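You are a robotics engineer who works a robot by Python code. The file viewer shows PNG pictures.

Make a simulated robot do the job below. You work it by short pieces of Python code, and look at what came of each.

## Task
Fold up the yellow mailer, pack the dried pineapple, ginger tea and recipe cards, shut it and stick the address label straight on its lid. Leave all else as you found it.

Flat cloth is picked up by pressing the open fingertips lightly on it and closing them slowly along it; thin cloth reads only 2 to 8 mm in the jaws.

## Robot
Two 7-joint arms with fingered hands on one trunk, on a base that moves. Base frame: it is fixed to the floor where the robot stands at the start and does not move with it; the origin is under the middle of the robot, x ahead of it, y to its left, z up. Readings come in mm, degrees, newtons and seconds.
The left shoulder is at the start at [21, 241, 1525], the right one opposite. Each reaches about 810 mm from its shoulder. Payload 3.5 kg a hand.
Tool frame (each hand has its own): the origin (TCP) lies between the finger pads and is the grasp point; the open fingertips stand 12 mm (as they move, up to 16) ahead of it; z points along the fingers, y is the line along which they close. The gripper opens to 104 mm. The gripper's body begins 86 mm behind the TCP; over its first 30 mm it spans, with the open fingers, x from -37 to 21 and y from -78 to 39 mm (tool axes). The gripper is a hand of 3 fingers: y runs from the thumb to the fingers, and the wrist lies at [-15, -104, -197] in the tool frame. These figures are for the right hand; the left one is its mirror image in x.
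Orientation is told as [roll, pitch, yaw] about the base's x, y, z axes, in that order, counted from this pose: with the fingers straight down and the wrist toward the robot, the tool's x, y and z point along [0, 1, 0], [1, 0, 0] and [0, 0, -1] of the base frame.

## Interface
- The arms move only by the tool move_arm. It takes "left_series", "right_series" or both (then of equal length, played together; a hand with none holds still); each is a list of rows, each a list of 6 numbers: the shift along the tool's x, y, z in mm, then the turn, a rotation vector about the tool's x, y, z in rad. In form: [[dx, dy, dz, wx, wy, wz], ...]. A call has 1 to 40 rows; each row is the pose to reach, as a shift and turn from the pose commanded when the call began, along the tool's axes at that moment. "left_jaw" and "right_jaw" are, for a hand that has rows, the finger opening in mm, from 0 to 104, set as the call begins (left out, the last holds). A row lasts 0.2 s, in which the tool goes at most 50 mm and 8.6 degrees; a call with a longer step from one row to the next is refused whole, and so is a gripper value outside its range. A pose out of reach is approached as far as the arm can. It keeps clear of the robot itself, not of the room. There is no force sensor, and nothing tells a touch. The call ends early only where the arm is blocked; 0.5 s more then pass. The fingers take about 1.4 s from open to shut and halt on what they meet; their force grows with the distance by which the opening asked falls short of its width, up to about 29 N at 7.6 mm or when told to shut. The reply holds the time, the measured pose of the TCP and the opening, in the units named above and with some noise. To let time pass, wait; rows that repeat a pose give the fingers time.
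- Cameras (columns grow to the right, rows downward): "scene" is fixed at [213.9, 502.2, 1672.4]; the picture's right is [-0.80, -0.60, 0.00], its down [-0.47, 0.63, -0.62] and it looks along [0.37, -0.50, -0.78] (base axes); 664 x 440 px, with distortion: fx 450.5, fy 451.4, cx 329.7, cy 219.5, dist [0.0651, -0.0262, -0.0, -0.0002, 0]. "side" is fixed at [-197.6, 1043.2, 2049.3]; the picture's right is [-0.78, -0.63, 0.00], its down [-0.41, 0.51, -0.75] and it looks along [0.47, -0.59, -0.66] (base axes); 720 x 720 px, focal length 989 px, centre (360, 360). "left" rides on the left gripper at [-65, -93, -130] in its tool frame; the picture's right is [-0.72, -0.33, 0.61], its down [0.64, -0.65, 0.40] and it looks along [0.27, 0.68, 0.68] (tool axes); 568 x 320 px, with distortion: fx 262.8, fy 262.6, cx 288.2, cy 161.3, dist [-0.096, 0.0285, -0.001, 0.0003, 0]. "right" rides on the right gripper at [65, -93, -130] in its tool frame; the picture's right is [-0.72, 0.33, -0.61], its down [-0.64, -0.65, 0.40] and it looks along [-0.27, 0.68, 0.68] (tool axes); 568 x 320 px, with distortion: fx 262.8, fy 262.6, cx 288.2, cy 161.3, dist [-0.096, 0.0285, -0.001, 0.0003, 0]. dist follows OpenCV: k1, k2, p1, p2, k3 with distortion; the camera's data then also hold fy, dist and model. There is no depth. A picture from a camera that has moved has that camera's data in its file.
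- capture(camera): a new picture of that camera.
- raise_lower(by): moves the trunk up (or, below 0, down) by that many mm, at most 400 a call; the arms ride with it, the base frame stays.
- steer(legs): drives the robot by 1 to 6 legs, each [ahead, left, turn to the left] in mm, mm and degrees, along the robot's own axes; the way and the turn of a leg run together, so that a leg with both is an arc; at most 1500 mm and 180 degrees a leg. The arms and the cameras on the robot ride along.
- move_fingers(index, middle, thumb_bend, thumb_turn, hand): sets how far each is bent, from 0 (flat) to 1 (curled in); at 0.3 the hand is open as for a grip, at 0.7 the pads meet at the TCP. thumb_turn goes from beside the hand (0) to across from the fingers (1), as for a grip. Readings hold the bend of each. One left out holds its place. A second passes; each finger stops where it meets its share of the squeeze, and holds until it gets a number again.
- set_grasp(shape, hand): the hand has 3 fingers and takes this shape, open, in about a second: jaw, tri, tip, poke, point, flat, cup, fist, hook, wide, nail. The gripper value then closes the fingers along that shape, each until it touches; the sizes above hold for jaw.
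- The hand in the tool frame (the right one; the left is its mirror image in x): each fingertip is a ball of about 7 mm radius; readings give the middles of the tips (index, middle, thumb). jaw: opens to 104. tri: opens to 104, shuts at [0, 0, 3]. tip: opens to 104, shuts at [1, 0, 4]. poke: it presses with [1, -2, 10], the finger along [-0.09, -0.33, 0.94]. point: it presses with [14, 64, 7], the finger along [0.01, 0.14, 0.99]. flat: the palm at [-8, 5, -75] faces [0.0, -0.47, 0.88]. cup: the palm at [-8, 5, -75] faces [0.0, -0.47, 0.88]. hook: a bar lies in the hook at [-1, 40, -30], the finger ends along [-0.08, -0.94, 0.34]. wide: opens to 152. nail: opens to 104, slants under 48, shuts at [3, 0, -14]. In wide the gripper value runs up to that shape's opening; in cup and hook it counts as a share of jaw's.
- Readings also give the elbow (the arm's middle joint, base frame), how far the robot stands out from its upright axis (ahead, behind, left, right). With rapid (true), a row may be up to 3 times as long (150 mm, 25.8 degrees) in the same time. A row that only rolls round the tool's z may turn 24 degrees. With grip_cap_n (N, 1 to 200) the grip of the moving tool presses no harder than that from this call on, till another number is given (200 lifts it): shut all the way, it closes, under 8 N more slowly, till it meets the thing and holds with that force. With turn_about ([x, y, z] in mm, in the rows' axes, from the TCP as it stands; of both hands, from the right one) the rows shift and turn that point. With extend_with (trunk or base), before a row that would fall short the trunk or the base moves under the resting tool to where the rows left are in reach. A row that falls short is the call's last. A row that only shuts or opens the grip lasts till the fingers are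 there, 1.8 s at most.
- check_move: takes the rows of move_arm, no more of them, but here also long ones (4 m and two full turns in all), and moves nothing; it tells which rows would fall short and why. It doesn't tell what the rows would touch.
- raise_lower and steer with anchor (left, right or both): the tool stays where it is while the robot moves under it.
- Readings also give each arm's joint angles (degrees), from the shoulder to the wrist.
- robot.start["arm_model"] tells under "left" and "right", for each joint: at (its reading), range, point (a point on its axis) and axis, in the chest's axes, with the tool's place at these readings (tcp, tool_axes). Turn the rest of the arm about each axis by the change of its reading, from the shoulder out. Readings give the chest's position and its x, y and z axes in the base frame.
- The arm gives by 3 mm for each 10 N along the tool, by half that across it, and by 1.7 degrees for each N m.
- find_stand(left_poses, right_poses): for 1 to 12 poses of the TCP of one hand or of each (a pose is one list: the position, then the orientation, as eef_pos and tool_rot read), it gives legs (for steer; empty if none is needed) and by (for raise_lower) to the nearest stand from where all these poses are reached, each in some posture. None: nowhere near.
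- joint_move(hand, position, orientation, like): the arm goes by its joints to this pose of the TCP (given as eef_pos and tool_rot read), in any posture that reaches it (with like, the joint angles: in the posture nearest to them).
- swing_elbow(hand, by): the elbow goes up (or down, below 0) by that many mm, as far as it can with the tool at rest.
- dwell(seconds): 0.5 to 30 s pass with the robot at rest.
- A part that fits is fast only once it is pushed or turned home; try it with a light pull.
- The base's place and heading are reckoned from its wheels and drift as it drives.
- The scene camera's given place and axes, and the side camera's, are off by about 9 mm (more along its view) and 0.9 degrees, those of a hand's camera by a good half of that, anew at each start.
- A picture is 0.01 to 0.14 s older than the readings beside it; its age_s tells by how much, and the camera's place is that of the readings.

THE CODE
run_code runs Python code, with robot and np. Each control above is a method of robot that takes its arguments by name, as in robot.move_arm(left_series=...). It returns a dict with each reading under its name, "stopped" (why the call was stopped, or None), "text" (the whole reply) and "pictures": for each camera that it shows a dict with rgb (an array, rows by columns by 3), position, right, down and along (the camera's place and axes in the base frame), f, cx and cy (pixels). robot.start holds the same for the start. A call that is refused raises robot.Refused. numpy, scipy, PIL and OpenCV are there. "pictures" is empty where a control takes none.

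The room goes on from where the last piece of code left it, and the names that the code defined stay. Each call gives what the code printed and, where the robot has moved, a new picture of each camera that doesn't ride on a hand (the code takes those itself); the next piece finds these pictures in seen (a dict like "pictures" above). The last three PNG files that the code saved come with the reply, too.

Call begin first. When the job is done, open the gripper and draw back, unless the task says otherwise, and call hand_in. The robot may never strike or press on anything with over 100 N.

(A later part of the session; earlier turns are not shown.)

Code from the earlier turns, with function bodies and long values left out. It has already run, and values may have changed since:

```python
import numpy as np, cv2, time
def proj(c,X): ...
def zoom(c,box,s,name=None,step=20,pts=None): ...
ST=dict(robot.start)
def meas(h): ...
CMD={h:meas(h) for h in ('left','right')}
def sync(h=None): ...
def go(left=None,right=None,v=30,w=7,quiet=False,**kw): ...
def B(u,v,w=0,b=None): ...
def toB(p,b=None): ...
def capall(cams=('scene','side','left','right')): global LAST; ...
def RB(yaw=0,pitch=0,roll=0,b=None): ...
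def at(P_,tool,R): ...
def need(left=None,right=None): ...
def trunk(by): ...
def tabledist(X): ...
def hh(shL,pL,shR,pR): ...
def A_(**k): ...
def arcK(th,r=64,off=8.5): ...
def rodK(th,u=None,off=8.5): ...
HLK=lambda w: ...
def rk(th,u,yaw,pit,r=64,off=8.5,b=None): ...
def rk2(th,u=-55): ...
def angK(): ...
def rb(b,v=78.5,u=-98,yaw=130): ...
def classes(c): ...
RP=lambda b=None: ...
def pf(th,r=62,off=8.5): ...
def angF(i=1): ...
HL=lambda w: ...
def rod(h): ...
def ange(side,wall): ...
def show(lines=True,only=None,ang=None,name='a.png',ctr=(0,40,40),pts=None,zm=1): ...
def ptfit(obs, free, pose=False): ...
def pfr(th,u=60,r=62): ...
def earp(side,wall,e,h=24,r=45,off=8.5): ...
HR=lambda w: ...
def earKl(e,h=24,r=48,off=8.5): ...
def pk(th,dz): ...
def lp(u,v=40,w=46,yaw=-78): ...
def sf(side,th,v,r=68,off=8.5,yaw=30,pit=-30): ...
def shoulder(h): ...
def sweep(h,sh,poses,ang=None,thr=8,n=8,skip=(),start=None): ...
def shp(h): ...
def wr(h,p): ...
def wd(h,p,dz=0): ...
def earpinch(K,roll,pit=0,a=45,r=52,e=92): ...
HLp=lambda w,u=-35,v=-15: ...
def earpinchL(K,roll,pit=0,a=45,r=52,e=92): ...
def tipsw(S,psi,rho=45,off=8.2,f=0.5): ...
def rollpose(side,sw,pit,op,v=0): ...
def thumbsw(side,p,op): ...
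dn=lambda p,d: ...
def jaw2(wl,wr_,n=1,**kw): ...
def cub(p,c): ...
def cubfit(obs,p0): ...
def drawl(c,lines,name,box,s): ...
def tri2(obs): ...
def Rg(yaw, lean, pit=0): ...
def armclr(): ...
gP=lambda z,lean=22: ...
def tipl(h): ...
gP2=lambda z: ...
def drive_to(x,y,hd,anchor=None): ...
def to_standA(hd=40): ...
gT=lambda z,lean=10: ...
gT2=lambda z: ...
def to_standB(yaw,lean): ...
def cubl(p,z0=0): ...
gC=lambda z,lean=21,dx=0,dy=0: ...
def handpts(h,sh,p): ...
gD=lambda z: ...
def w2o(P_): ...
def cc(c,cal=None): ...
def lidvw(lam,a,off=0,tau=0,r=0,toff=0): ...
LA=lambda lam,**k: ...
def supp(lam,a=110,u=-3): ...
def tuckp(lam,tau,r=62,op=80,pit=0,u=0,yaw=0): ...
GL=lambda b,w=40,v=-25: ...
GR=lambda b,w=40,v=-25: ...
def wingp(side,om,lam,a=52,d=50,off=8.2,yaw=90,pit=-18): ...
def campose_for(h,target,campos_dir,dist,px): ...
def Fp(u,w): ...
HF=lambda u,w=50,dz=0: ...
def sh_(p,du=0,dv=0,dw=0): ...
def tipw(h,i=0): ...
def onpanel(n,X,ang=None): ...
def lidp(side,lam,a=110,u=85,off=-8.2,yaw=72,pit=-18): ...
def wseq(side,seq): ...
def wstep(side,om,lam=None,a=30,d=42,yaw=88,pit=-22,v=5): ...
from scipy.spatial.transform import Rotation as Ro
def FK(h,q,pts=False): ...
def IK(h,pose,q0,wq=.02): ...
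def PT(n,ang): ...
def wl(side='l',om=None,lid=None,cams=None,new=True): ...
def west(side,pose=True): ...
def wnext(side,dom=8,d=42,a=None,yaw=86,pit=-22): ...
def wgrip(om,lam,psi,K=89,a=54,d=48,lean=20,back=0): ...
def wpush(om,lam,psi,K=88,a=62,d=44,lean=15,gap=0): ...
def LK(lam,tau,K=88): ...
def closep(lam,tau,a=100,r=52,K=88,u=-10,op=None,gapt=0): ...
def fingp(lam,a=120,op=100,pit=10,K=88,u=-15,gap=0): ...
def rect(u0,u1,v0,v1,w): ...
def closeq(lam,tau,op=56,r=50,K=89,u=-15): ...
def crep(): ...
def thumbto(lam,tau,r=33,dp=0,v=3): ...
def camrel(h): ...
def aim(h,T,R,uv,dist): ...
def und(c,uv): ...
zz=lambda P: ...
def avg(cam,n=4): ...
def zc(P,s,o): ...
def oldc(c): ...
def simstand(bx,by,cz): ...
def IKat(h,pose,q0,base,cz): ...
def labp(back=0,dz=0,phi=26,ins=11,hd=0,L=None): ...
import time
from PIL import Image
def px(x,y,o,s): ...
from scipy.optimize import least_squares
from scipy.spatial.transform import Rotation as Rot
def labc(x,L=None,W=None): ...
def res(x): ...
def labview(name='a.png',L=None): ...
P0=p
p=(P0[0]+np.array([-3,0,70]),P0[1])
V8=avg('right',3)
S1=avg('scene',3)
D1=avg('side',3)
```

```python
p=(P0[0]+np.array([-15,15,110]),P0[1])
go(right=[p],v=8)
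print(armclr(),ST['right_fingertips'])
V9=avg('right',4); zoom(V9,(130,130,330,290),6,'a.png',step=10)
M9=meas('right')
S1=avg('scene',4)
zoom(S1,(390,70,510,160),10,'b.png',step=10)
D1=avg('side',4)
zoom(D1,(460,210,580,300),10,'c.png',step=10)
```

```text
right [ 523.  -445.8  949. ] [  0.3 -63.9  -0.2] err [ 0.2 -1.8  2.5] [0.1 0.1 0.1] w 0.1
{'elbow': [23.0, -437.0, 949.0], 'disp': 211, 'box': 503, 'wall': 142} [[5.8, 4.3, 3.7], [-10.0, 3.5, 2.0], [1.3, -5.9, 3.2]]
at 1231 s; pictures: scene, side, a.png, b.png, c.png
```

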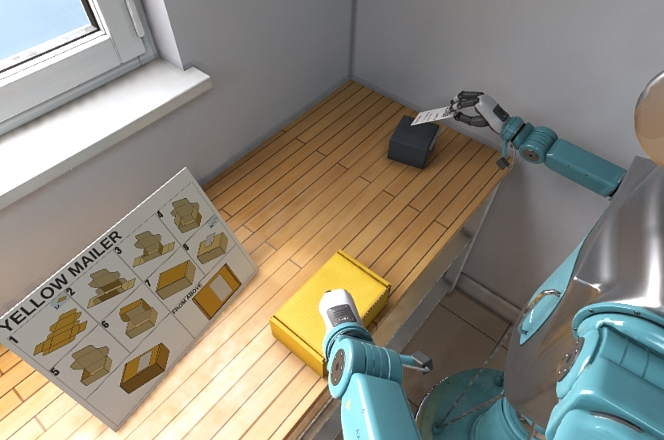

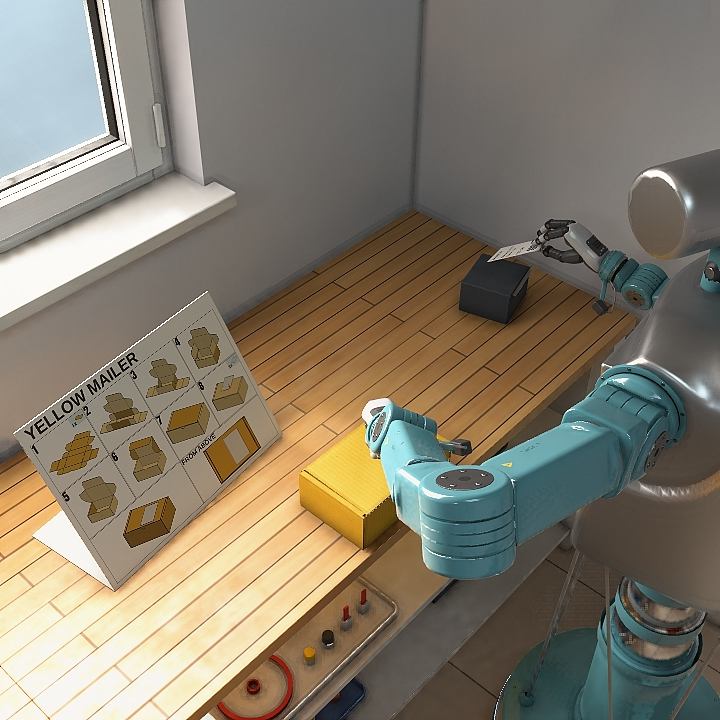

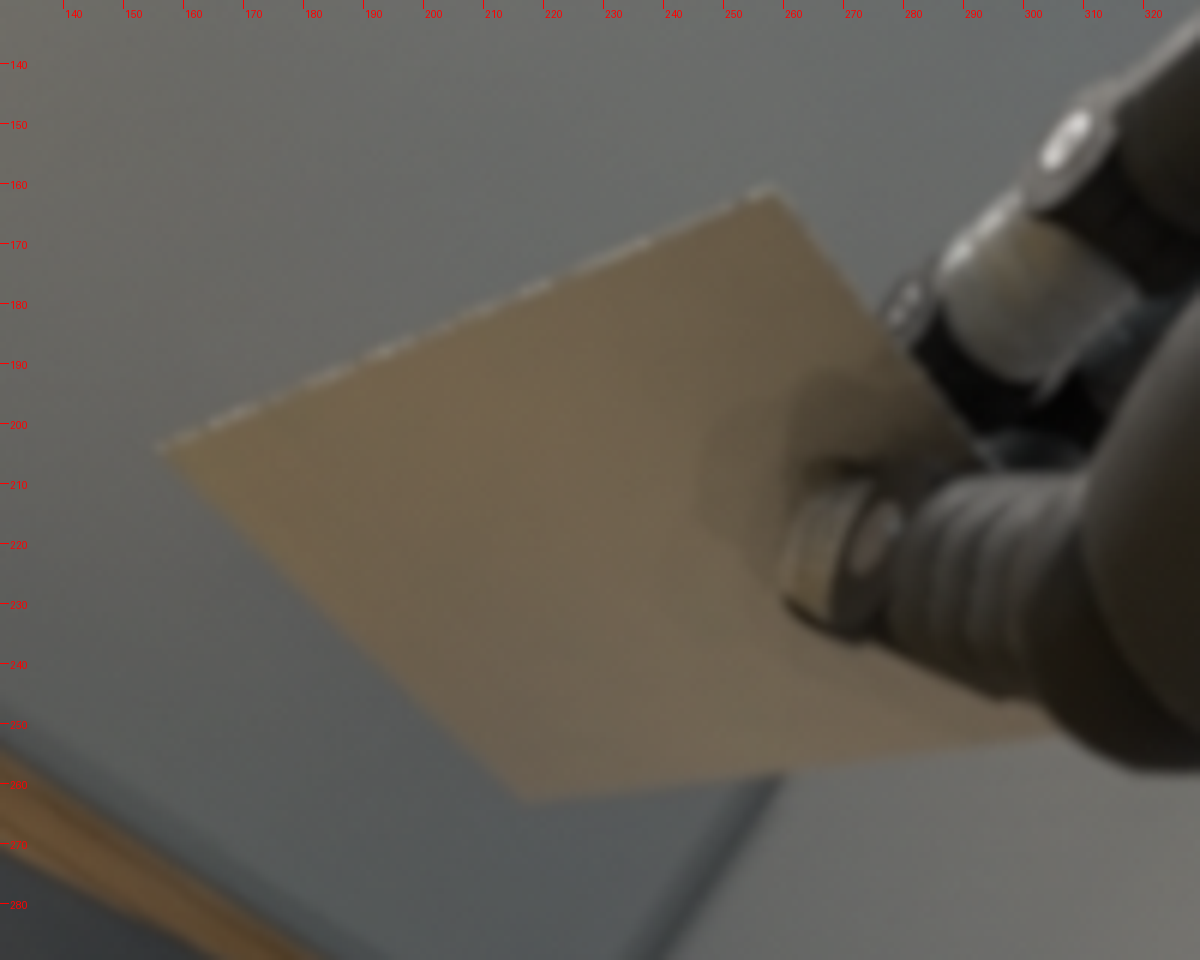

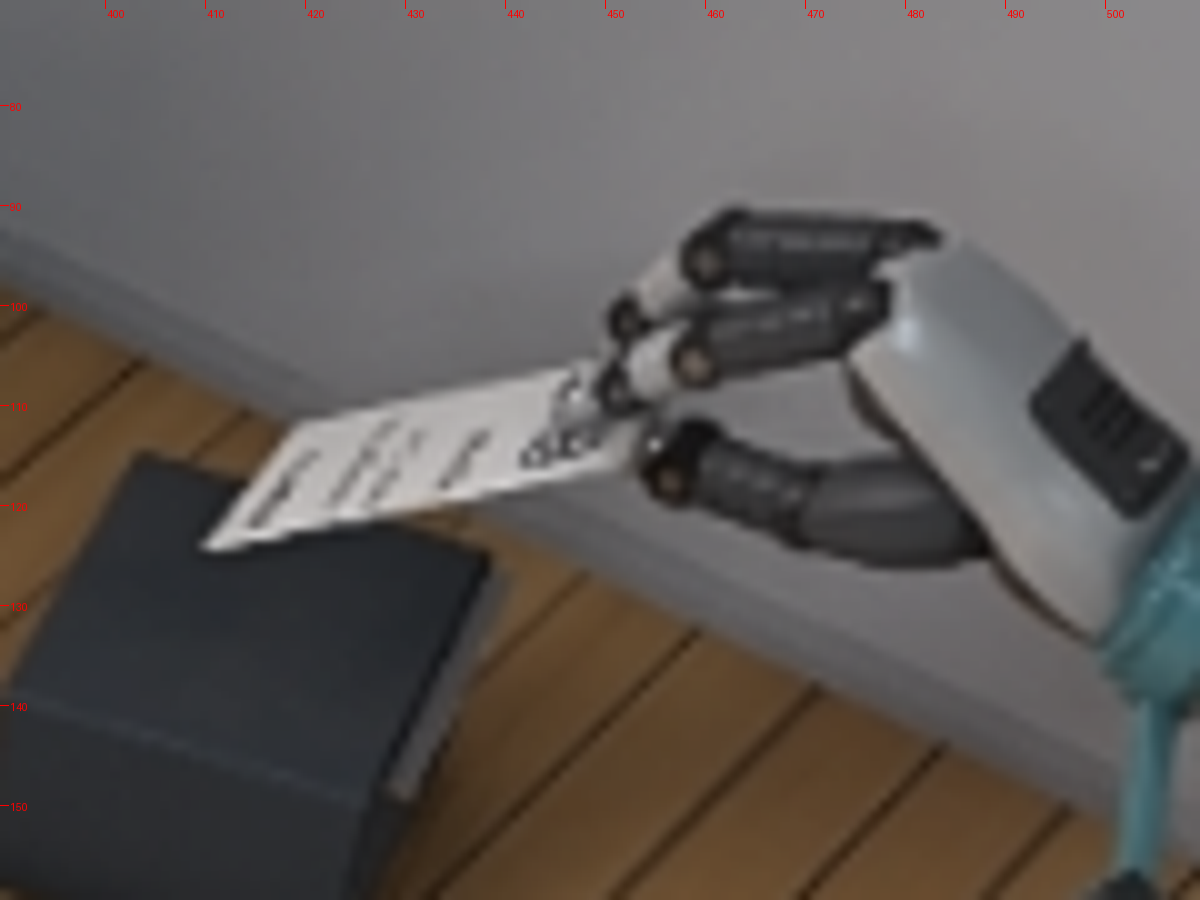

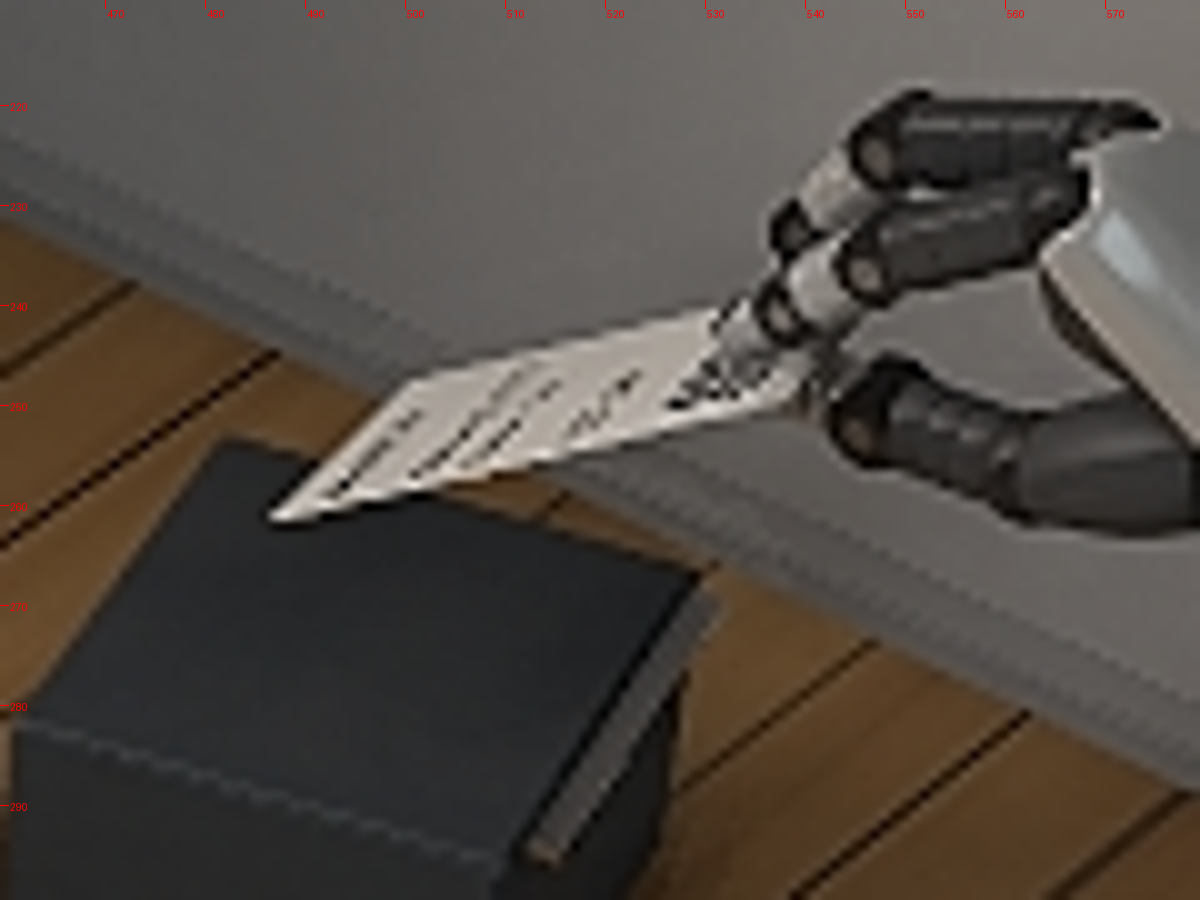

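```python
LL,LW=115.,78.
A0=np.array([[0,1,0],[0,0,1],[1,0,0.]])  # columns: a,b,n in tool axes
def labT(x):
    R_=A0@Rot.from_euler('xyz',x[3:6],degrees=True).as_matrix()
    return np.array(x[:3]),R_
LOC=lambda: np.array([[LL,LW/2,0],[LL,-LW/2,0],[0,-LW/2,0],[0,LW/2,0]])
def labW(x,pose):
    t,R_=labT(x)
    return pose[0]+(t+LOC()@R_.T)@pose[1].T
def toolpose_of(V,h='right'):
    # tool pose consistent with a hand picture's given camera pose
    sx=1 if h=='right' else -1
    c=V
    Rc=np.array([c['right'],c['down'],c['along']]).T
    return Rc
print({k:v for k,v in V9.items() if k!='rgb'})
print(M9)
def dline(P,a,b):
    d=(b-a)/np.linalg.norm(b-a); return (P-a)[0]*d[1]-(P-a)[1]*d[0]
def fitlab(V,pose,cs,es,x0=None,extra=()):
    def res(x):
        C=labW(x,pose); P=proj(cc(V),C); r=[]
        for i,uv in cs.items(): r+=list(P[i]-uv)
        for (i,j),uv in es:
            # distorted edge: sample the edge and use the nearest piece
            E=proj(cc(V),C[i]+np.linspace(0,1,21)[:,None]*(C[j]-C[i])); k=min(np.argmin(np.linalg.norm(E-uv,axis=1)),19)
            r.append(dline(uv,E[k],E[k+1]))
        for (c,i,uv,w) in extra: r+=list(w*(proj(c,C)[i]-uv))
        t,R_=labT(x)
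        r.append(((np.array([0,-1,3.])-t)@R_[:,2])/1.5)
        return np.array(r)
    s=least_squares(res,[0,-1,-12,0,0,12] if x0 is None else x0)
    return s
o=(130,130)
s=fitlab(V9,M9,{0:px(153,449,o,6),1:px(525,805,o,6),3:px(772,186,o,6)},[((2,3),px(975,452,o,6)),((1,2),px(1045,737,o,6))])
print(s.x.round(1),s.fun.round(1)); XL=s.x
C=labW(XL,M9); print(C.round(1))
print(proj(cc(S1),C).round(1),px(198,548,(390,70),10),px(298,425,(390,70),10))
print(proj(cc(D1),C).round(1),px(268,520,(460,210),10),px(413,381,(460,210),10))
```

```text
{'position': array([ 365.1, -381.7,  919.7]), 'right': array([-0.4067, -0.7206,  0.5615]), 'down': array([ 0.0751, -0.639 , -0.7656]), 'along': array([ 0.9105, -0.2691,  0.3139]), 'f': 262.8, 'cx': 288.2, 'cy': 161.3, 'fy': 262.6, 'dist': array([-0.096 ,  0.0285, -0.001 ,  0.0003,  0.    ]), 'model': 'radial', 'age_s': 0.042, 'name': 'right'}
(array([ 523. , -445.8,  949. ]), array([[-0.00121141,  0.43993649,  0.89802807],
       [ 0.99999661, -0.00153567,  0.00210127],
       [ 0.00230351,  0.89802758, -0.43993314]]))
[ -4.6  -0.6 -10.2   4.4   5.3  12.7] [ 0.3 -0.  -0.3  0.2  0.   0.1  0.1 -0.4  0.5]
[[ 603.  -387.   900.7]
 [ 615.4 -463.   887.9]
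 [ 519.8 -488.4  946.6]
 [ 507.4 -412.5  959.4]]
[[408.4 124. ]
 [417.9 111.6]
 [458.8 102.2]
 [450.4 115. ]] [409.3 124.3] [419.3 112. ]
[[484.5 260.9]
 [499.2 247.2]
 [549.7 234.7]
 [536.1 248.5]] [486.3 261.5] [500.8 247.6]
at 1231 s; pictures: none, as the robot has not moved
```

```python
def boxax():
    o=B(0,0,0); return B(1,0,0)-o,B(0,1,0)-o,np.array([0,0,1.])
WL=79.
def placep(th,XL_,u=20,vfar=57.5,w=WL,dyaw=0):
    eu,ev,ew=boxax()
    Rz=Rot.from_euler('z',dyaw,degrees=True).as_matrix(); eu=Rz@eu; ev=Rz@ev
    t=np.radians(th)
    a=ev*np.cos(t)-ew*np.sin(t); b=-eu; n=np.cross(a,b)
    Rl=np.array([a,b,n]).T
    N=B(u,vfar,w)-a*LL
    tl,Rt=labT(XL_)
    Rtool=Rl@Rt.T
    return N-Rtool@tl,Rtool
def boxclr(h,op,pose,top=80):
    X,rad,nm=handpts(h,op,pose)
    U=np.array([toB(x) for x in X])
    d=np.stack([np.abs(U[:,0])-112,np.abs(U[:,1]-0)-72,U[:,2]-top],1)
    dist=np.linalg.norm(np.maximum(d,0),axis=1)+np.minimum(d.max(1),0)-rad
    o={k:round(float(dist[nm==k].min()),1) for k in set(nm.tolist())}
    dt=tabledist(X)-rad
    return sorted(o.items(),key=lambda t:t[1])[:4],(nm[np.argmin(dt)],round(float(dt.min()),1))
for th in (12,15,18,21,25):
    pp=placep(th,XL)
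    print(th,toB(pp[0]).round(1),'phi',round(np.degrees(np.arcsin(-pp[1][2,2])),1),boxclr('right',0,pp),toB(wr('right',pp)).round())
```

```text
12 [ 17.6 -44.1 102. ] phi 5.6 ([('thu1', -5.0), ('thu2', -1.4), ('thuT', 7.8), ('thu0', 9.9)], (np.str_('thu0'), 67.2)) [  -2. -251.   20.]
15 [ 17.6 -42.7 107.3] phi 8.5 ([('thu1', 1.4), ('thu2', 4.8), ('thu0', 10.8), ('thuT', 13.0)], (np.str_('camT'), 73.0)) [  -2. -253.   36.]
18 [ 17.6 -41.1 112.5] phi 11.4 ([('thu1', 8.0), ('thu2', 10.9), ('thu0', 13.6), ('thuT', 18.1)], (np.str_('camT'), 79.2)) [  -2. -255.   52.]
21 [ 17.6 -39.2 117.6] phi 14.4 ([('thu1', 14.8), ('thu2', 17.0), ('thu0', 18.0), ('thuT', 23.2)], (np.str_('camT'), 86.0)) [  -2. -256.   69.]
25 [ 17.6 -36.3 124.3] phi 18.3 ([('thu1', 23.5), ('thu2', 25.0), ('thu0', 25.1), ('thuT', 29.8)], (np.str_('camT'), 95.7)) [  -2. -256.   91.]
at 1231 s; pictures: none, as the robot has not moved
```

```python
rng=np.array(robot.start['arm_model']['right']['range']); rngL=np.array(robot.start['arm_model']['left']['range'])
print(rngL)
pp=placep(18,XL); pb=sh_(pp,0,-40,0)
qR=np.array(ST['right_joint angles']); qL=np.array(ST['left_joint angles'])
print(IKat('right',pp,qR,(-60,250,-10),1150))
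def lpose(yaw,pitch,v=42,w=91,u=20,roll=0):
    return at(B(u,v,w),np.array([2,3,3.5]),RB(yaw,pitch,roll))
for yaw,pit in ((-45,-10),(-60,-10),(-80,-10),(-80,-25),(-60,-25)):
    lp=lpose(yaw,pit); print(yaw,pit,wr('left',lp).round(),hh(0,lp,0,pp),hh(0,lp,30,pp),boxclr('left',0,lp))
```

```text
[[ -66.  170.]
 [ -23.  147.]
 [-147.  147.]
 [   2.  144.]
 [-164.  164.]
 [-115.  115.]
 [-172.  172.]]
(array([-14., -21.,  -8., 102.,  -0.,  35., -32.]), np.float64(0.0), 'elbow', array([-56., 123., 876.]), 'wrist', array([217., 147., 815.]))
-45 -10 [ 429.  222. 1033.] (22, 'camT', 'ind0') (22, 'camT', 'ind0') ([('thu2', 1.8), ('thuT', 2.8), ('mid2', 3.9), ('indT', 3.9)], (np.str_('thu2'), 83.1))
-60 -10 [ 461.  239. 1033.] (39, 'camT', 'ind0') (37, 'thu0', 'ind2') ([('thu2', 1.8), ('thuT', 2.8), ('mid2', 3.9), ('indT', 3.9)], (np.str_('thu2'), 83.1))
-80 -10 [ 509.  249. 1033.] (53, 'ind0', 'ind2') (49, 'ind0', 'ind2') ([('thu2', 1.8), ('thuT', 2.8), ('mid2', 3.9), ('indT', 3.9)], (np.str_('thu2'), 83.1))
-80 -25 [504. 290. 991.] (50, 'ind0', 'ind2') (45, 'ind0', 'ind2') ([('thu2', -0.8), ('thuT', 0.2), ('mid2', 4.4), ('indT', 4.4)], (np.str_('thu2'), 80.5))
-60 -25 [443. 277. 991.] (33, 'camT', 'palm0') (33, 'camT', 'palm0') ([('thu2', -0.8), ('thuT', 0.2), ('mid2', 4.4), ('indT', 4.4)], (np.str_('thu2'), 80.5))
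at 1231 s; pictures: none, as the robot has not moved
```

```python
def marg(q,r): return float(np.minimum(q-r[:,0],r[:,1]-q).min()), int(np.argmin(np.minimum(q-r[:,0],r[:,1]-q)))+1
lp=lpose(-80,-10)
out=[]
for bx in (-120,-70,-20):
  for by in (220,280,340):
    for hd in (-25,-15,-5):
      for cz in (1120,1180):
        a=IKat('right',pp,np.array([-10,15,0,95,0,35,0.]),(bx,by,hd),cz)
        b=IKat('left',lp,np.array([10,60,0,100,40,-30,10.]),(bx,by,hd),cz)
        if a[1]<1 and b[1]<1:
            out.append((min(marg(a[0],rng)[0],marg(b[0],rngL)[0]),bx,by,hd,cz,a[0],a[3],b[0],b[3]))
out.sort(key=lambda t:-t[0])
for o_ in out[:12]: print(o_)
```

```text
(4.0, -20, 280, -25, 1180, array([-19., -19.,  -3., 101.,  -4.,  41., -24.]), array([-47., 140., 909.]), array([ 58., -17., -37.,  49.,  53., -66., -49.]), array([ 286.,  418., 1017.]))
(4.0, -20, 280, -15, 1180, array([-19., -19.,  -3., 101.,  -4.,  41., -24.]), array([-47., 140., 909.]), array([ 58., -17., -37.,  49.,  53., -66., -49.]), array([ 286.,  418., 1017.]))
(4.0, -20, 280, -5, 1180, array([-19., -19.,  -3., 101.,  -4.,  41., -24.]), array([-47., 140., 909.]), array([ 58., -17., -37.,  49.,  53., -66., -49.]), array([ 286.,  418., 1017.]))
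(2.0, -70, 220, -25, 1120, array([-13., -21., -15., 105.,  10.,  32., -46.]), array([-57.,  96., 846.]), array([ 65., -10., -33.,  52.,  59., -75., -49.]), array([275., 393., 981.]))
(2.0, -70, 220, -25, 1180, array([ -8., -21.,  -9.,  89.,   5.,  42., -38.]), array([-45.,  94., 900.]), array([ 64., -15., -26.,  36.,  55., -68., -63.]), array([ 258.,  373., 1044.]))
(2.0, -70, 220, -15, 1120, array([-13., -21., -15., 105.,  10.,  32., -46.]), array([-57.,  96., 846.]), array([ 65., -10., -33.,  52.,  59., -75., -49.]), array([275., 393., 981.]))
(2.0, -70, 220, -15, 1180, array([ -8., -21.,  -9.,  89.,   5.,  42., -38.]), array([-45.,  94., 900.]), array([ 64., -15., -26.,  36.,  55., -68., -63.]), array([ 258.,  373., 1044.]))
(2.0, -70, 220, -5, 1120, array([-13., -21., -15., 105.,  10.,  32., -46.]), array([-57.,  96., 846.]), array([ 65., -10., -33.,  52.,  59., -75., -49.]), array([275., 393., 981.]))
(2.0, -70, 220, -5, 1180, array([ -8., -21.,  -9.,  89.,   5.,  42., -38.]), array([-45.,  94., 900.]), array([ 64., -15., -26.,  36.,  55., -68., -63.]), array([ 258.,  373., 1044.]))
(2.0, -70, 280, -25, 1120, array([-14., -21.,  -5., 110.,  -5.,  27., -26.]), array([-62., 152., 846.]), array([ 72., -21., -31.,  33.,  56., -67., -54.]), array([ 274.,  401., 1022.]))
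(2.0, -70, 280, -15, 1120, array([-14., -21.,  -5., 110.,  -5.,  27., -26.]), array([-62., 152., 846.]), array([ 72., -21., -31.,  33.,  56., -67., -54.]), array([ 274.,  401., 1022.]))
(2.0, -70, 280, -5, 1120, array([-14., -21.,  -5., 110.,  -5.,  27., -26.]), array([-62., 152., 846.]), array([ 72., -21., -31.,  33.,  56., -67., -54.]), array([ 274.,  401., 1022.]))
at 1231 s; pictures: none, as the robot has not moved
```

```python
def relpose(pose,base,cz):
    bx,by,hd=base; x0,y0,h0=ST['robot x, y, heading']
    Rz=Rot.from_euler('z',h0-hd,degrees=True).as_matrix()
    P=Rz@(pose[0]-np.array([bx,by,cz]))+np.array([x0,y0,ST['chest position'][2]])
    return P,Rz@pose[1]
def torsod(P):
    # rough distance from the torso (present stand)
    c=np.array(ST['chest position']); h0=np.radians(ST['robot x, y, heading'][2])
    d=P-c; f=d[0]*np.cos(h0)+d[1]*np.sin(h0); l=-d[0]*np.sin(h0)+d[1]*np.cos(h0)
    k=np.hypot(f/125,l/176); return (k-1)*np.hypot(f,l)/max(k,1e-6)
def IK2(h,pose,q0):
    r_=rng if h=='right' else rngL
    def res(q):
        p,R_,pts=FK(h,q,pts=True)
        e=[torsod(pts[3]),torsod(0.5*(pts[3]+pts[5])),torsod(pts[5])]
        return np.r_[p-pose[0],np.degrees(Rot.from_matrix(R_@pose[1].T).as_rotvec())*3,0.01*(q-q0),[0.1*max(0,110-x) for x in e]]
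    s=least_squares(res,np.clip(q0,r_[:,0]+1,r_[:,1]-1),bounds=(r_[:,0],r_[:,1]))
    p,R_,pts=FK(h,s.x,pts=True)
    return s.x,np.linalg.norm(s.fun[:6]),[round(torsod(x)) for x in (pts[3],0.5*(pts[3]+pts[5]),pts[5])],pts
out=[]
lps={'80':lpose(-80,-10),'60':lpose(-60,-10)}
t0=time.time()
for bx in (-130,-80,-30):
  for by in (160,220,280,340):
    for hd in (-15,0):
      for cz in (1130,1190):
        a=IK2('right',relpose(pp,(bx,by,hd),cz),np.array([-10,25,0,95,0,35,0.]))
        b=IK2('left',relpose(lps['60'],(bx,by,hd),cz),np.array([20,50,0,90,40,-40,10.]))
        if a[1]<1 and b[1]<1:
            out.append((min(marg(a[0],rng)[0],marg(b[0],rngL)[0]),bx,by,hd,cz,a[0].round(),a[2],b[0].round(),b[2]))
out.sort(key=lambda t:-min(t[0]*4,min(t[6])))
for o_ in out[:14]: print(o_)
print(time.time()-t0)
```

```text
(30.522926421215846, -80, 220, -15, 1130, array([ 32.,   8., -74.,  86.,  88.,  71., -84.]), [141, 109, 135], array([ 53.,  13., -35.,  84.,  47., -69., -13.]), [237, 291, 369])
(29.59431126055911, -30, 280, -15, 1130, array([ 23.,  20., -68., 101.,  84.,  67., -84.]), [170, 109, 109], array([ 51.,   7., -40.,  88.,  37., -70.,  -3.]), [210, 251, 322])
(29.021049268825678, -30, 280, -15, 1190, array([ 25.,  18., -74.,  87.,  81.,  74., -73.]), [163, 109, 109], array([ 46.,   6., -40.,  83.,  36., -62.,  -8.]), [193, 242, 322])
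(27.579497126630585, -80, 220, -15, 1190, array([ 34.,   5., -81.,  71.,  87.,  78., -72.]), [133, 108, 135], array([ 48.,  12., -35.,  79.,  46., -61., -18.]), [221, 282, 369])
(26.936685375300893, -80, 280, -15, 1130, array([ 20.,  11., -54.,  92.,  75.,  54., -79.]), [125, 109, 155], array([ 57.,   4., -36.,  74.,  41., -67., -12.]), [218, 283, 371])
(25.842919663689386, -80, 280, -15, 1190, array([ 21.,   9., -58.,  77.,  69.,  61., -66.]), [119, 109, 155], array([ 52.,   3., -36.,  68.,  40., -59., -17.]), [202, 275, 371])
(22.938911447752666, -80, 160, 0, 1130, array([ 31.,  11., -73.,  91.,  90.,  84., -92.]), [151, 109, 127], array([ 58.,  -0., -36.,  68.,  51., -69., -28.]), [210, 282, 376])
(22.378385517381385, -130, 220, -15, 1130, array([ 31.,  -1., -61.,  74.,  78.,  60., -77.]), [109, 121, 184], array([ 59.,   9., -31.,  67.,  49., -66., -23.]), [240, 320, 419])
(22.304095478903697, -130, 280, -15, 1130, array([ 24.,   3., -48.,  81.,  70.,  48., -73.]), [109, 130, 201], array([ 63.,  -1., -31.,  55.,  44., -62., -24.]), [222, 313, 421])
(27.118653183332114, -30, 220, -15, 1130, array([ 41.,  13., -92.,  95.,  97.,  88., -88.]), [182, 108, 87], array([ 48.,  16., -37.,  97.,  43., -72.,  -4.]), [232, 261, 319])
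(21.63361679034144, -80, 160, -15, 1130, array([ 45.,  -1., -93.,  77., 103.,  87., -84.]), [146, 108, 125], array([ 49.,  22., -32.,  91.,  53., -70., -15.]), [256, 302, 374])
(21.589275542615592, -80, 160, 0, 1190, array([ 32.,   9., -80.,  76.,  91.,  90., -80.]), [143, 108, 127], array([ 54.,  -1., -36.,  62.,  50., -62., -35.]), [195, 274, 376])
(20.25170949192791, -130, 280, -15, 1190, array([ 27.,   2., -53.,  65.,  64.,  57., -60.]), [109, 133, 201], array([ 60.,  -3., -29.,  47.,  44., -55., -31.]), [209, 307, 421])
(19.83884844846814, -130, 220, -15, 1190, array([ 34.,  -3., -69.,  57.,  78.,  69., -65.]), [109, 124, 184], array([ 55.,   7., -30.,  61.,  49., -59., -30.]), [225, 313, 419])
35.13276386260986
at 1231 s; pictures: none, as the robot has not moved
```

```python
BASE2=(-60,270,-12)
pa=sh_(placep(24,XL),0,-15,115)
pc=relpose(pa,BASE2,ST['chest position'][2]); print(pc[0].round(), Ro(pc[1]) if False else '')
mid=(np.array([500,-330,990.]),CMD['right'][1])
print(need(right=[mid,pc]))
go(right=[mid,pc],v=20,w=4)
print(armclr(),ST['right_fingertips'],ST['right_joint angles'])
V9=avg('right',3); zoom(V9,(130,130,330,290),6,'a.png',step=10)
```

```text
[ 502. -102. 1001.] 
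True
right [ 501.9 -103.2 1001.9] [-25.3 -70.8  22.1] err [ 0.3 -1.1  1. ] [-0.1  0.  -0.1] w 0.2
{'elbow': [105.0, -327.0, 910.0], 'disp': 342, 'box': 215, 'wall': 269} [[5.8, 4.3, 3.7], [-10.0, 3.5, 2.0], [-0.4, -6.9, 2.4]] [10.9, 11.1, -47.8, 113.0, -90.1, -47.6, 75.6]
at 1239 s; pictures: scene, side, a.png
```

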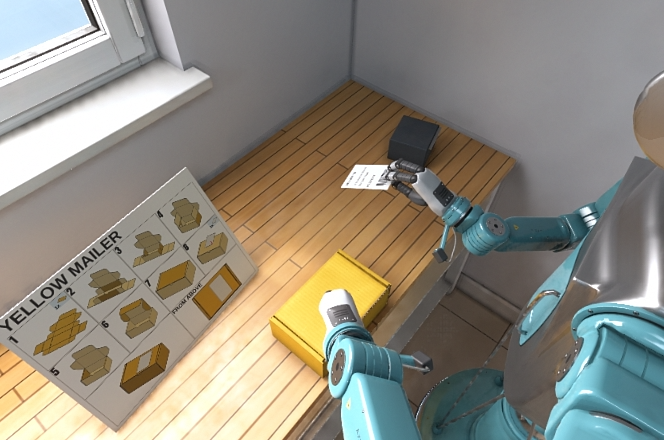

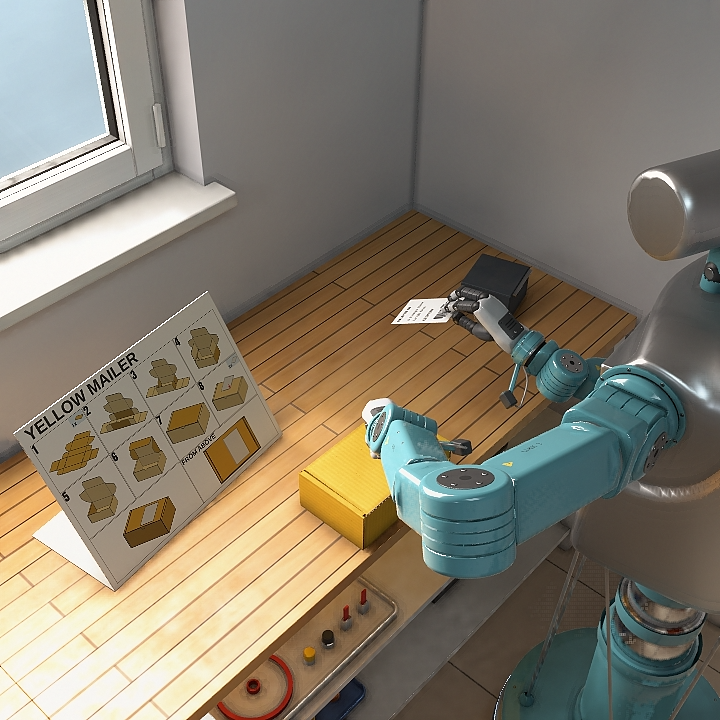

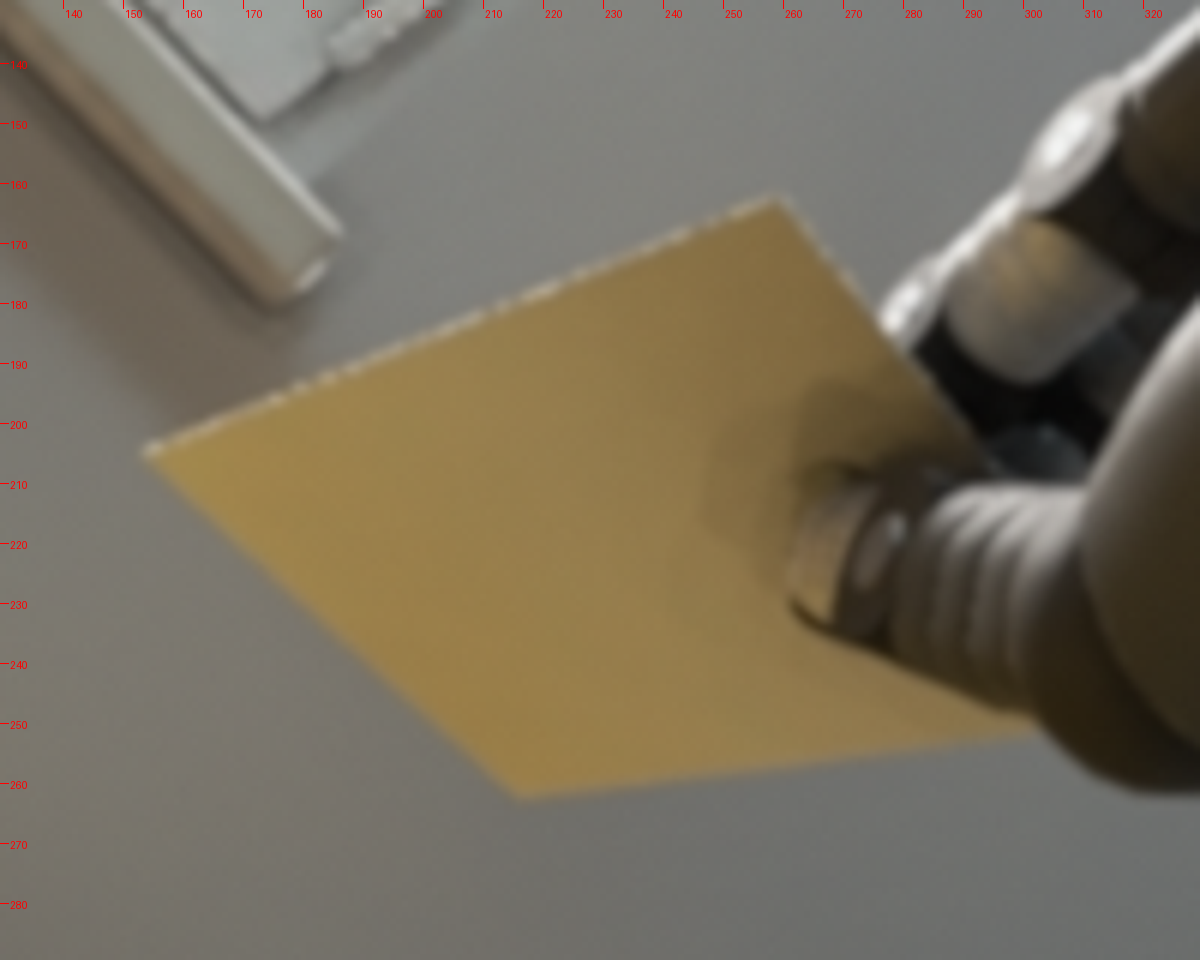

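```python
r=drive_to(*BASE2); sync()
print(ST['text'])
V9=avg('right',3); zoom(V9,(130,130,330,290),6,'a.png',step=10)
```

```text
drive None [-65.2, 271.9, -12.8] [ 414.  110. 1002.] [372. 459. 989.]
clock: 1244.5
left_eef_pos: [372.2, 458.9, 989.4]
left_tool_rot: [-0.2, -10.0, -48.5]
left_grip_width: 0.4
left_shape: jaw
left_bend: [0.7, 0.71, 0.7, 1.0]
left_fingertips: [[-5.2, 4.0, 3.8], [10.2, 3.6, 2.4], [1.4, 2.2, 0.5]]
left_joint angles: [6.2, 108.8, -19.8, 138.6, 62.9, -17.3, 30.5]
left_elbow: [143.6, 765.0, 1296.5]
right_eef_pos: [413.8, 110.2, 1001.8]
right_tool_rot: [-25.2, -70.5, 9.7]
right_grip_width: 0.1
right_shape: jaw
right_bend: [0.71, 0.71, 0.7, 1.0]
right_fingertips: [[5.8, 4.3, 3.7], [-10.7, 4.2, 2.5], [0.0, -5.7, 2.6]]
right_joint angles: [10.8, 11.2, -47.7, 113.1, -89.9, -47.4, 75.6]
right_elbow: [-21.4, -24.7, 910.7]
trunk travel left (down, up): [-304.0, 450.0]
robot x, y, heading: [-65.2, 271.9, -12.8]
stands out: [515.0, 240.0, 605.0, 345.0]
chest position: [-19.6, 260.1, 1210.2]
chest axes: [[0.9693, -0.2126, -0.1237], [0.2142, 0.9768, -0.0004], [0.1209, -0.0261, 0.9923]]
at 1245 s; pictures: scene, side, a.png
```

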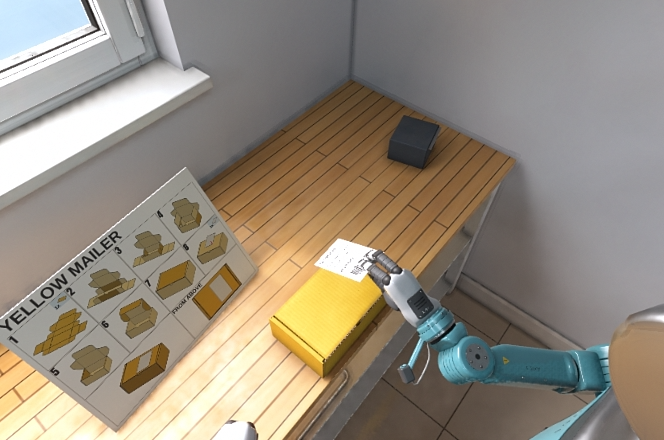

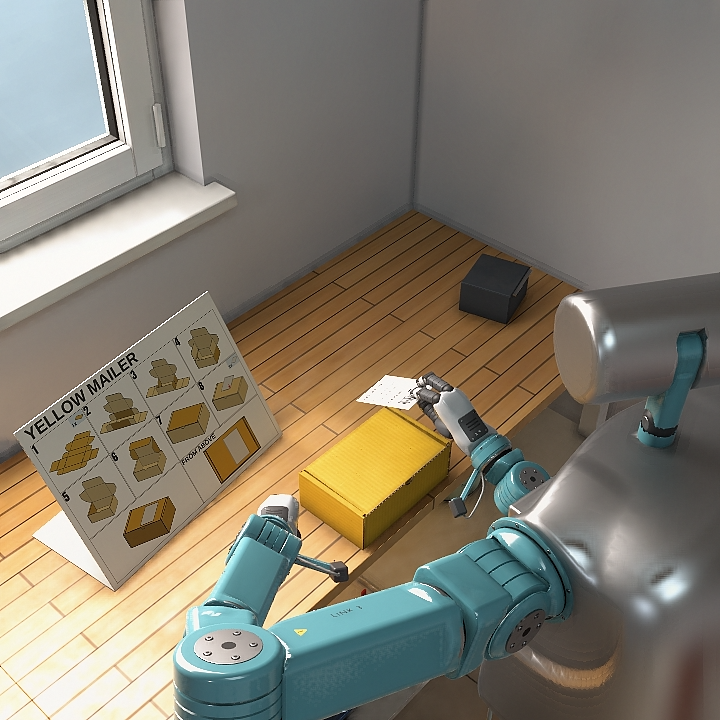

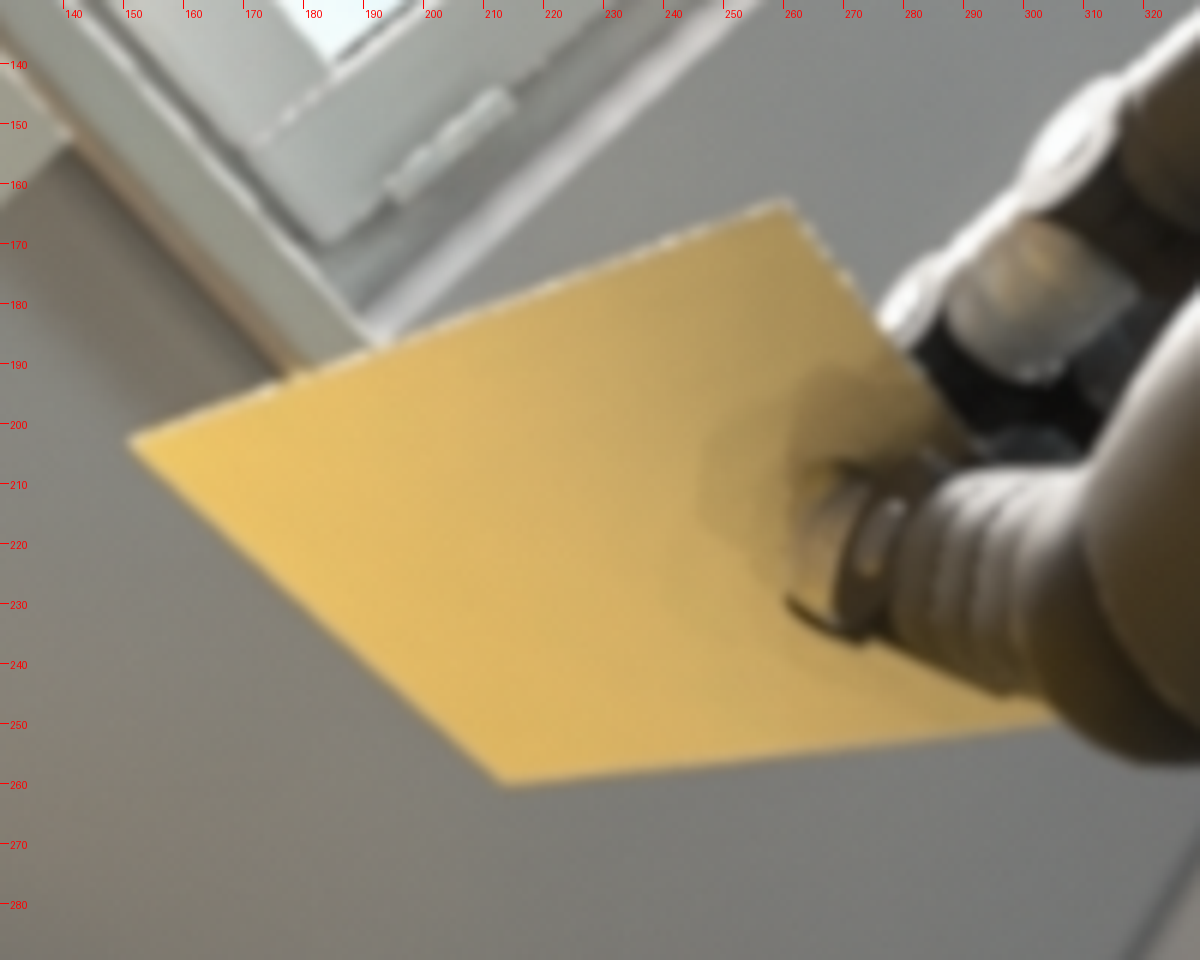

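```python
trunk(-45)
lv=sh_(lpose(-65,-10),-75,10,75)
print(hh(0,lv,0,CMD['right']),hh(0,lv,0,sh_(placep(20,XL),0,0,30)))
print(need(left=[lv,sh_(lpose(-65,-10),0,0,40),lpose(-65,-10)]))
print(need(right=[sh_(placep(20,XL),0,0,30),placep(18,XL),sh_(placep(18,XL),0,-45,0)]))
go(left=[lv],v=30)
print(ST['left_joint angles'],ST['left_elbow'],ST['chest position'])
capall()
Image.fromarray(LAST['left']['rgb']).resize((1136,640)).save('a.png')
Image.fromarray(LAST['right']['rgb']).resize((1136,640)).save('b.png')
```

```text
stopped None [-6.3, 256.1, 1164.8]
left [372.1 458.8 988.8] [ -0.2 -10.  -48.5] err [-0.1 -0.1 -0.6] [0. 0. 0.] w 0.4
right [ 413.6  110.  1002.2] [-25.1 -70.6   9.6] err [-0.2 -0.2  0.4] [ 0.  -0.1 -0. ] w 0.1
(93, 'palm0', 'ind2') (88, 'ind2', 'ind2')
True
True
left [523.3 184.1 930.8] [ -0.1 -10.  -68.3] err [-0.3 -1.1 -1.4] [-0.   0.1  0.1] w 0.4
[65.2, 22.8, -47.6, 87.2, 63.4, -65.6, -10.7] [325.4, 527.2, 1019.5] [-7.1, 257.5, 1167.0]
at 1253 s; pictures: scene, side, a.png, b.png
```

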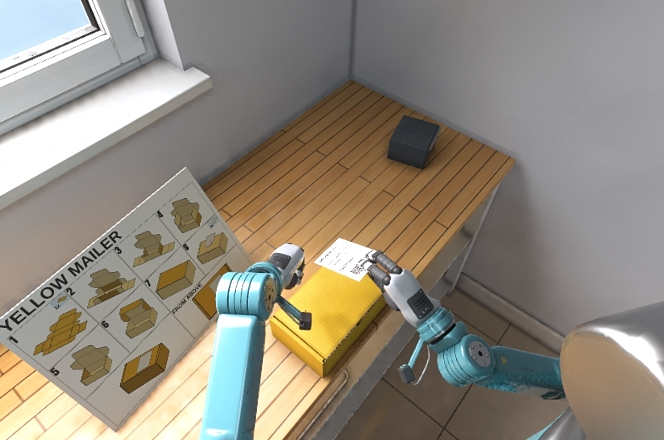

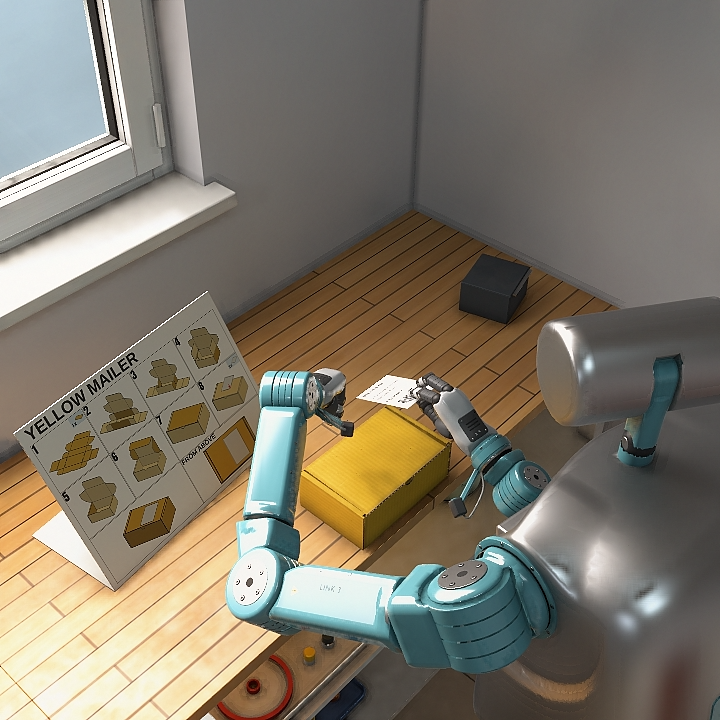

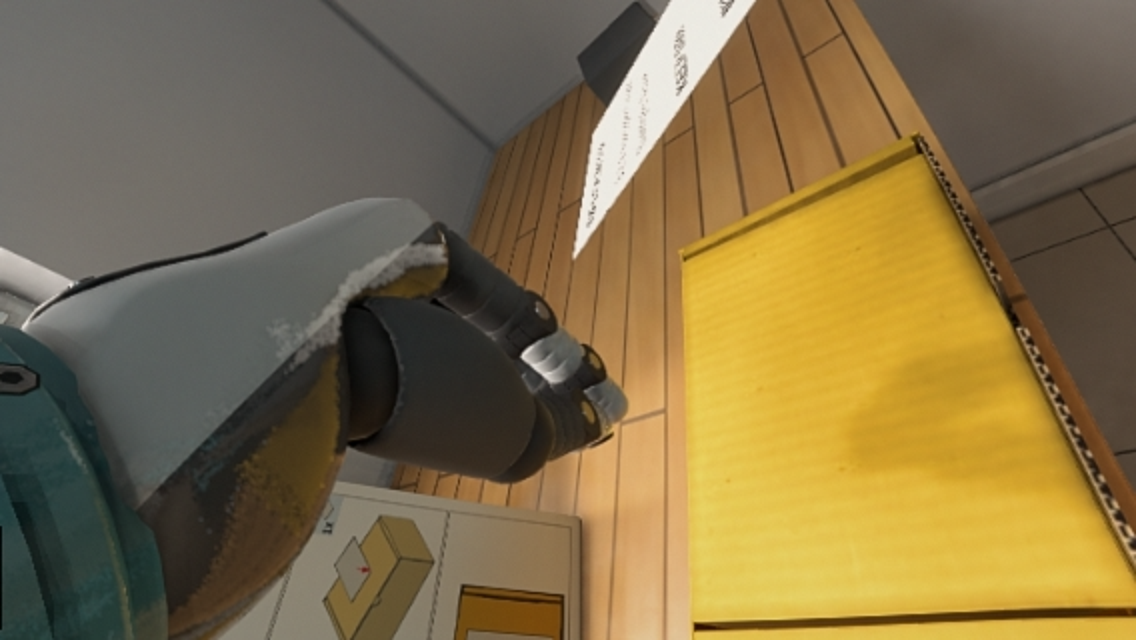

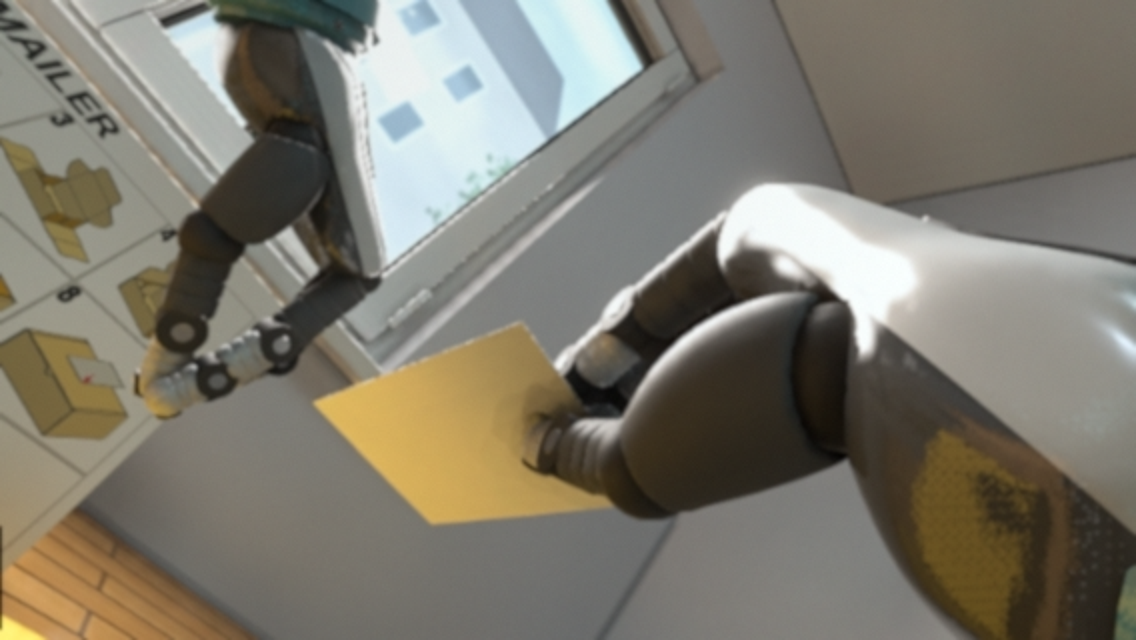

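```python
VL=avg('left',3)
def poly(pts,n=12):
    pts=np.array(pts); o=[]
    for i in range(len(pts)):
        a,b=pts[i],pts[(i+1)%len(pts)]
        o+=[a+(b-a)*t for t in np.linspace(0,1,n,endpoint=False)]
    return np.array(o+[pts[0]])
def brect(u0,u1,v0,v1,w): return poly([B(u0,v0,w),B(u1,v0,w),B(u1,v1,w),B(u0,v1,w)])
drawl(cc(VL),[(brect(-100,100,-66,70,80),(255,0,0)),(brect(-19,59,-57.5,57.5,80),(0,0,255))],'a.png',(280,0,568,320),4)
S1=avg('scene',3)
drawl(cc(S1),[(brect(-100,100,-66,70,82),(255,0,0)),(brect(-19,59,-57.5,57.5,82),(0,0,255))],'b.png',(260,230,410,380),7)
```

```text
at 1257 s; pictures: a.png, b.png
```

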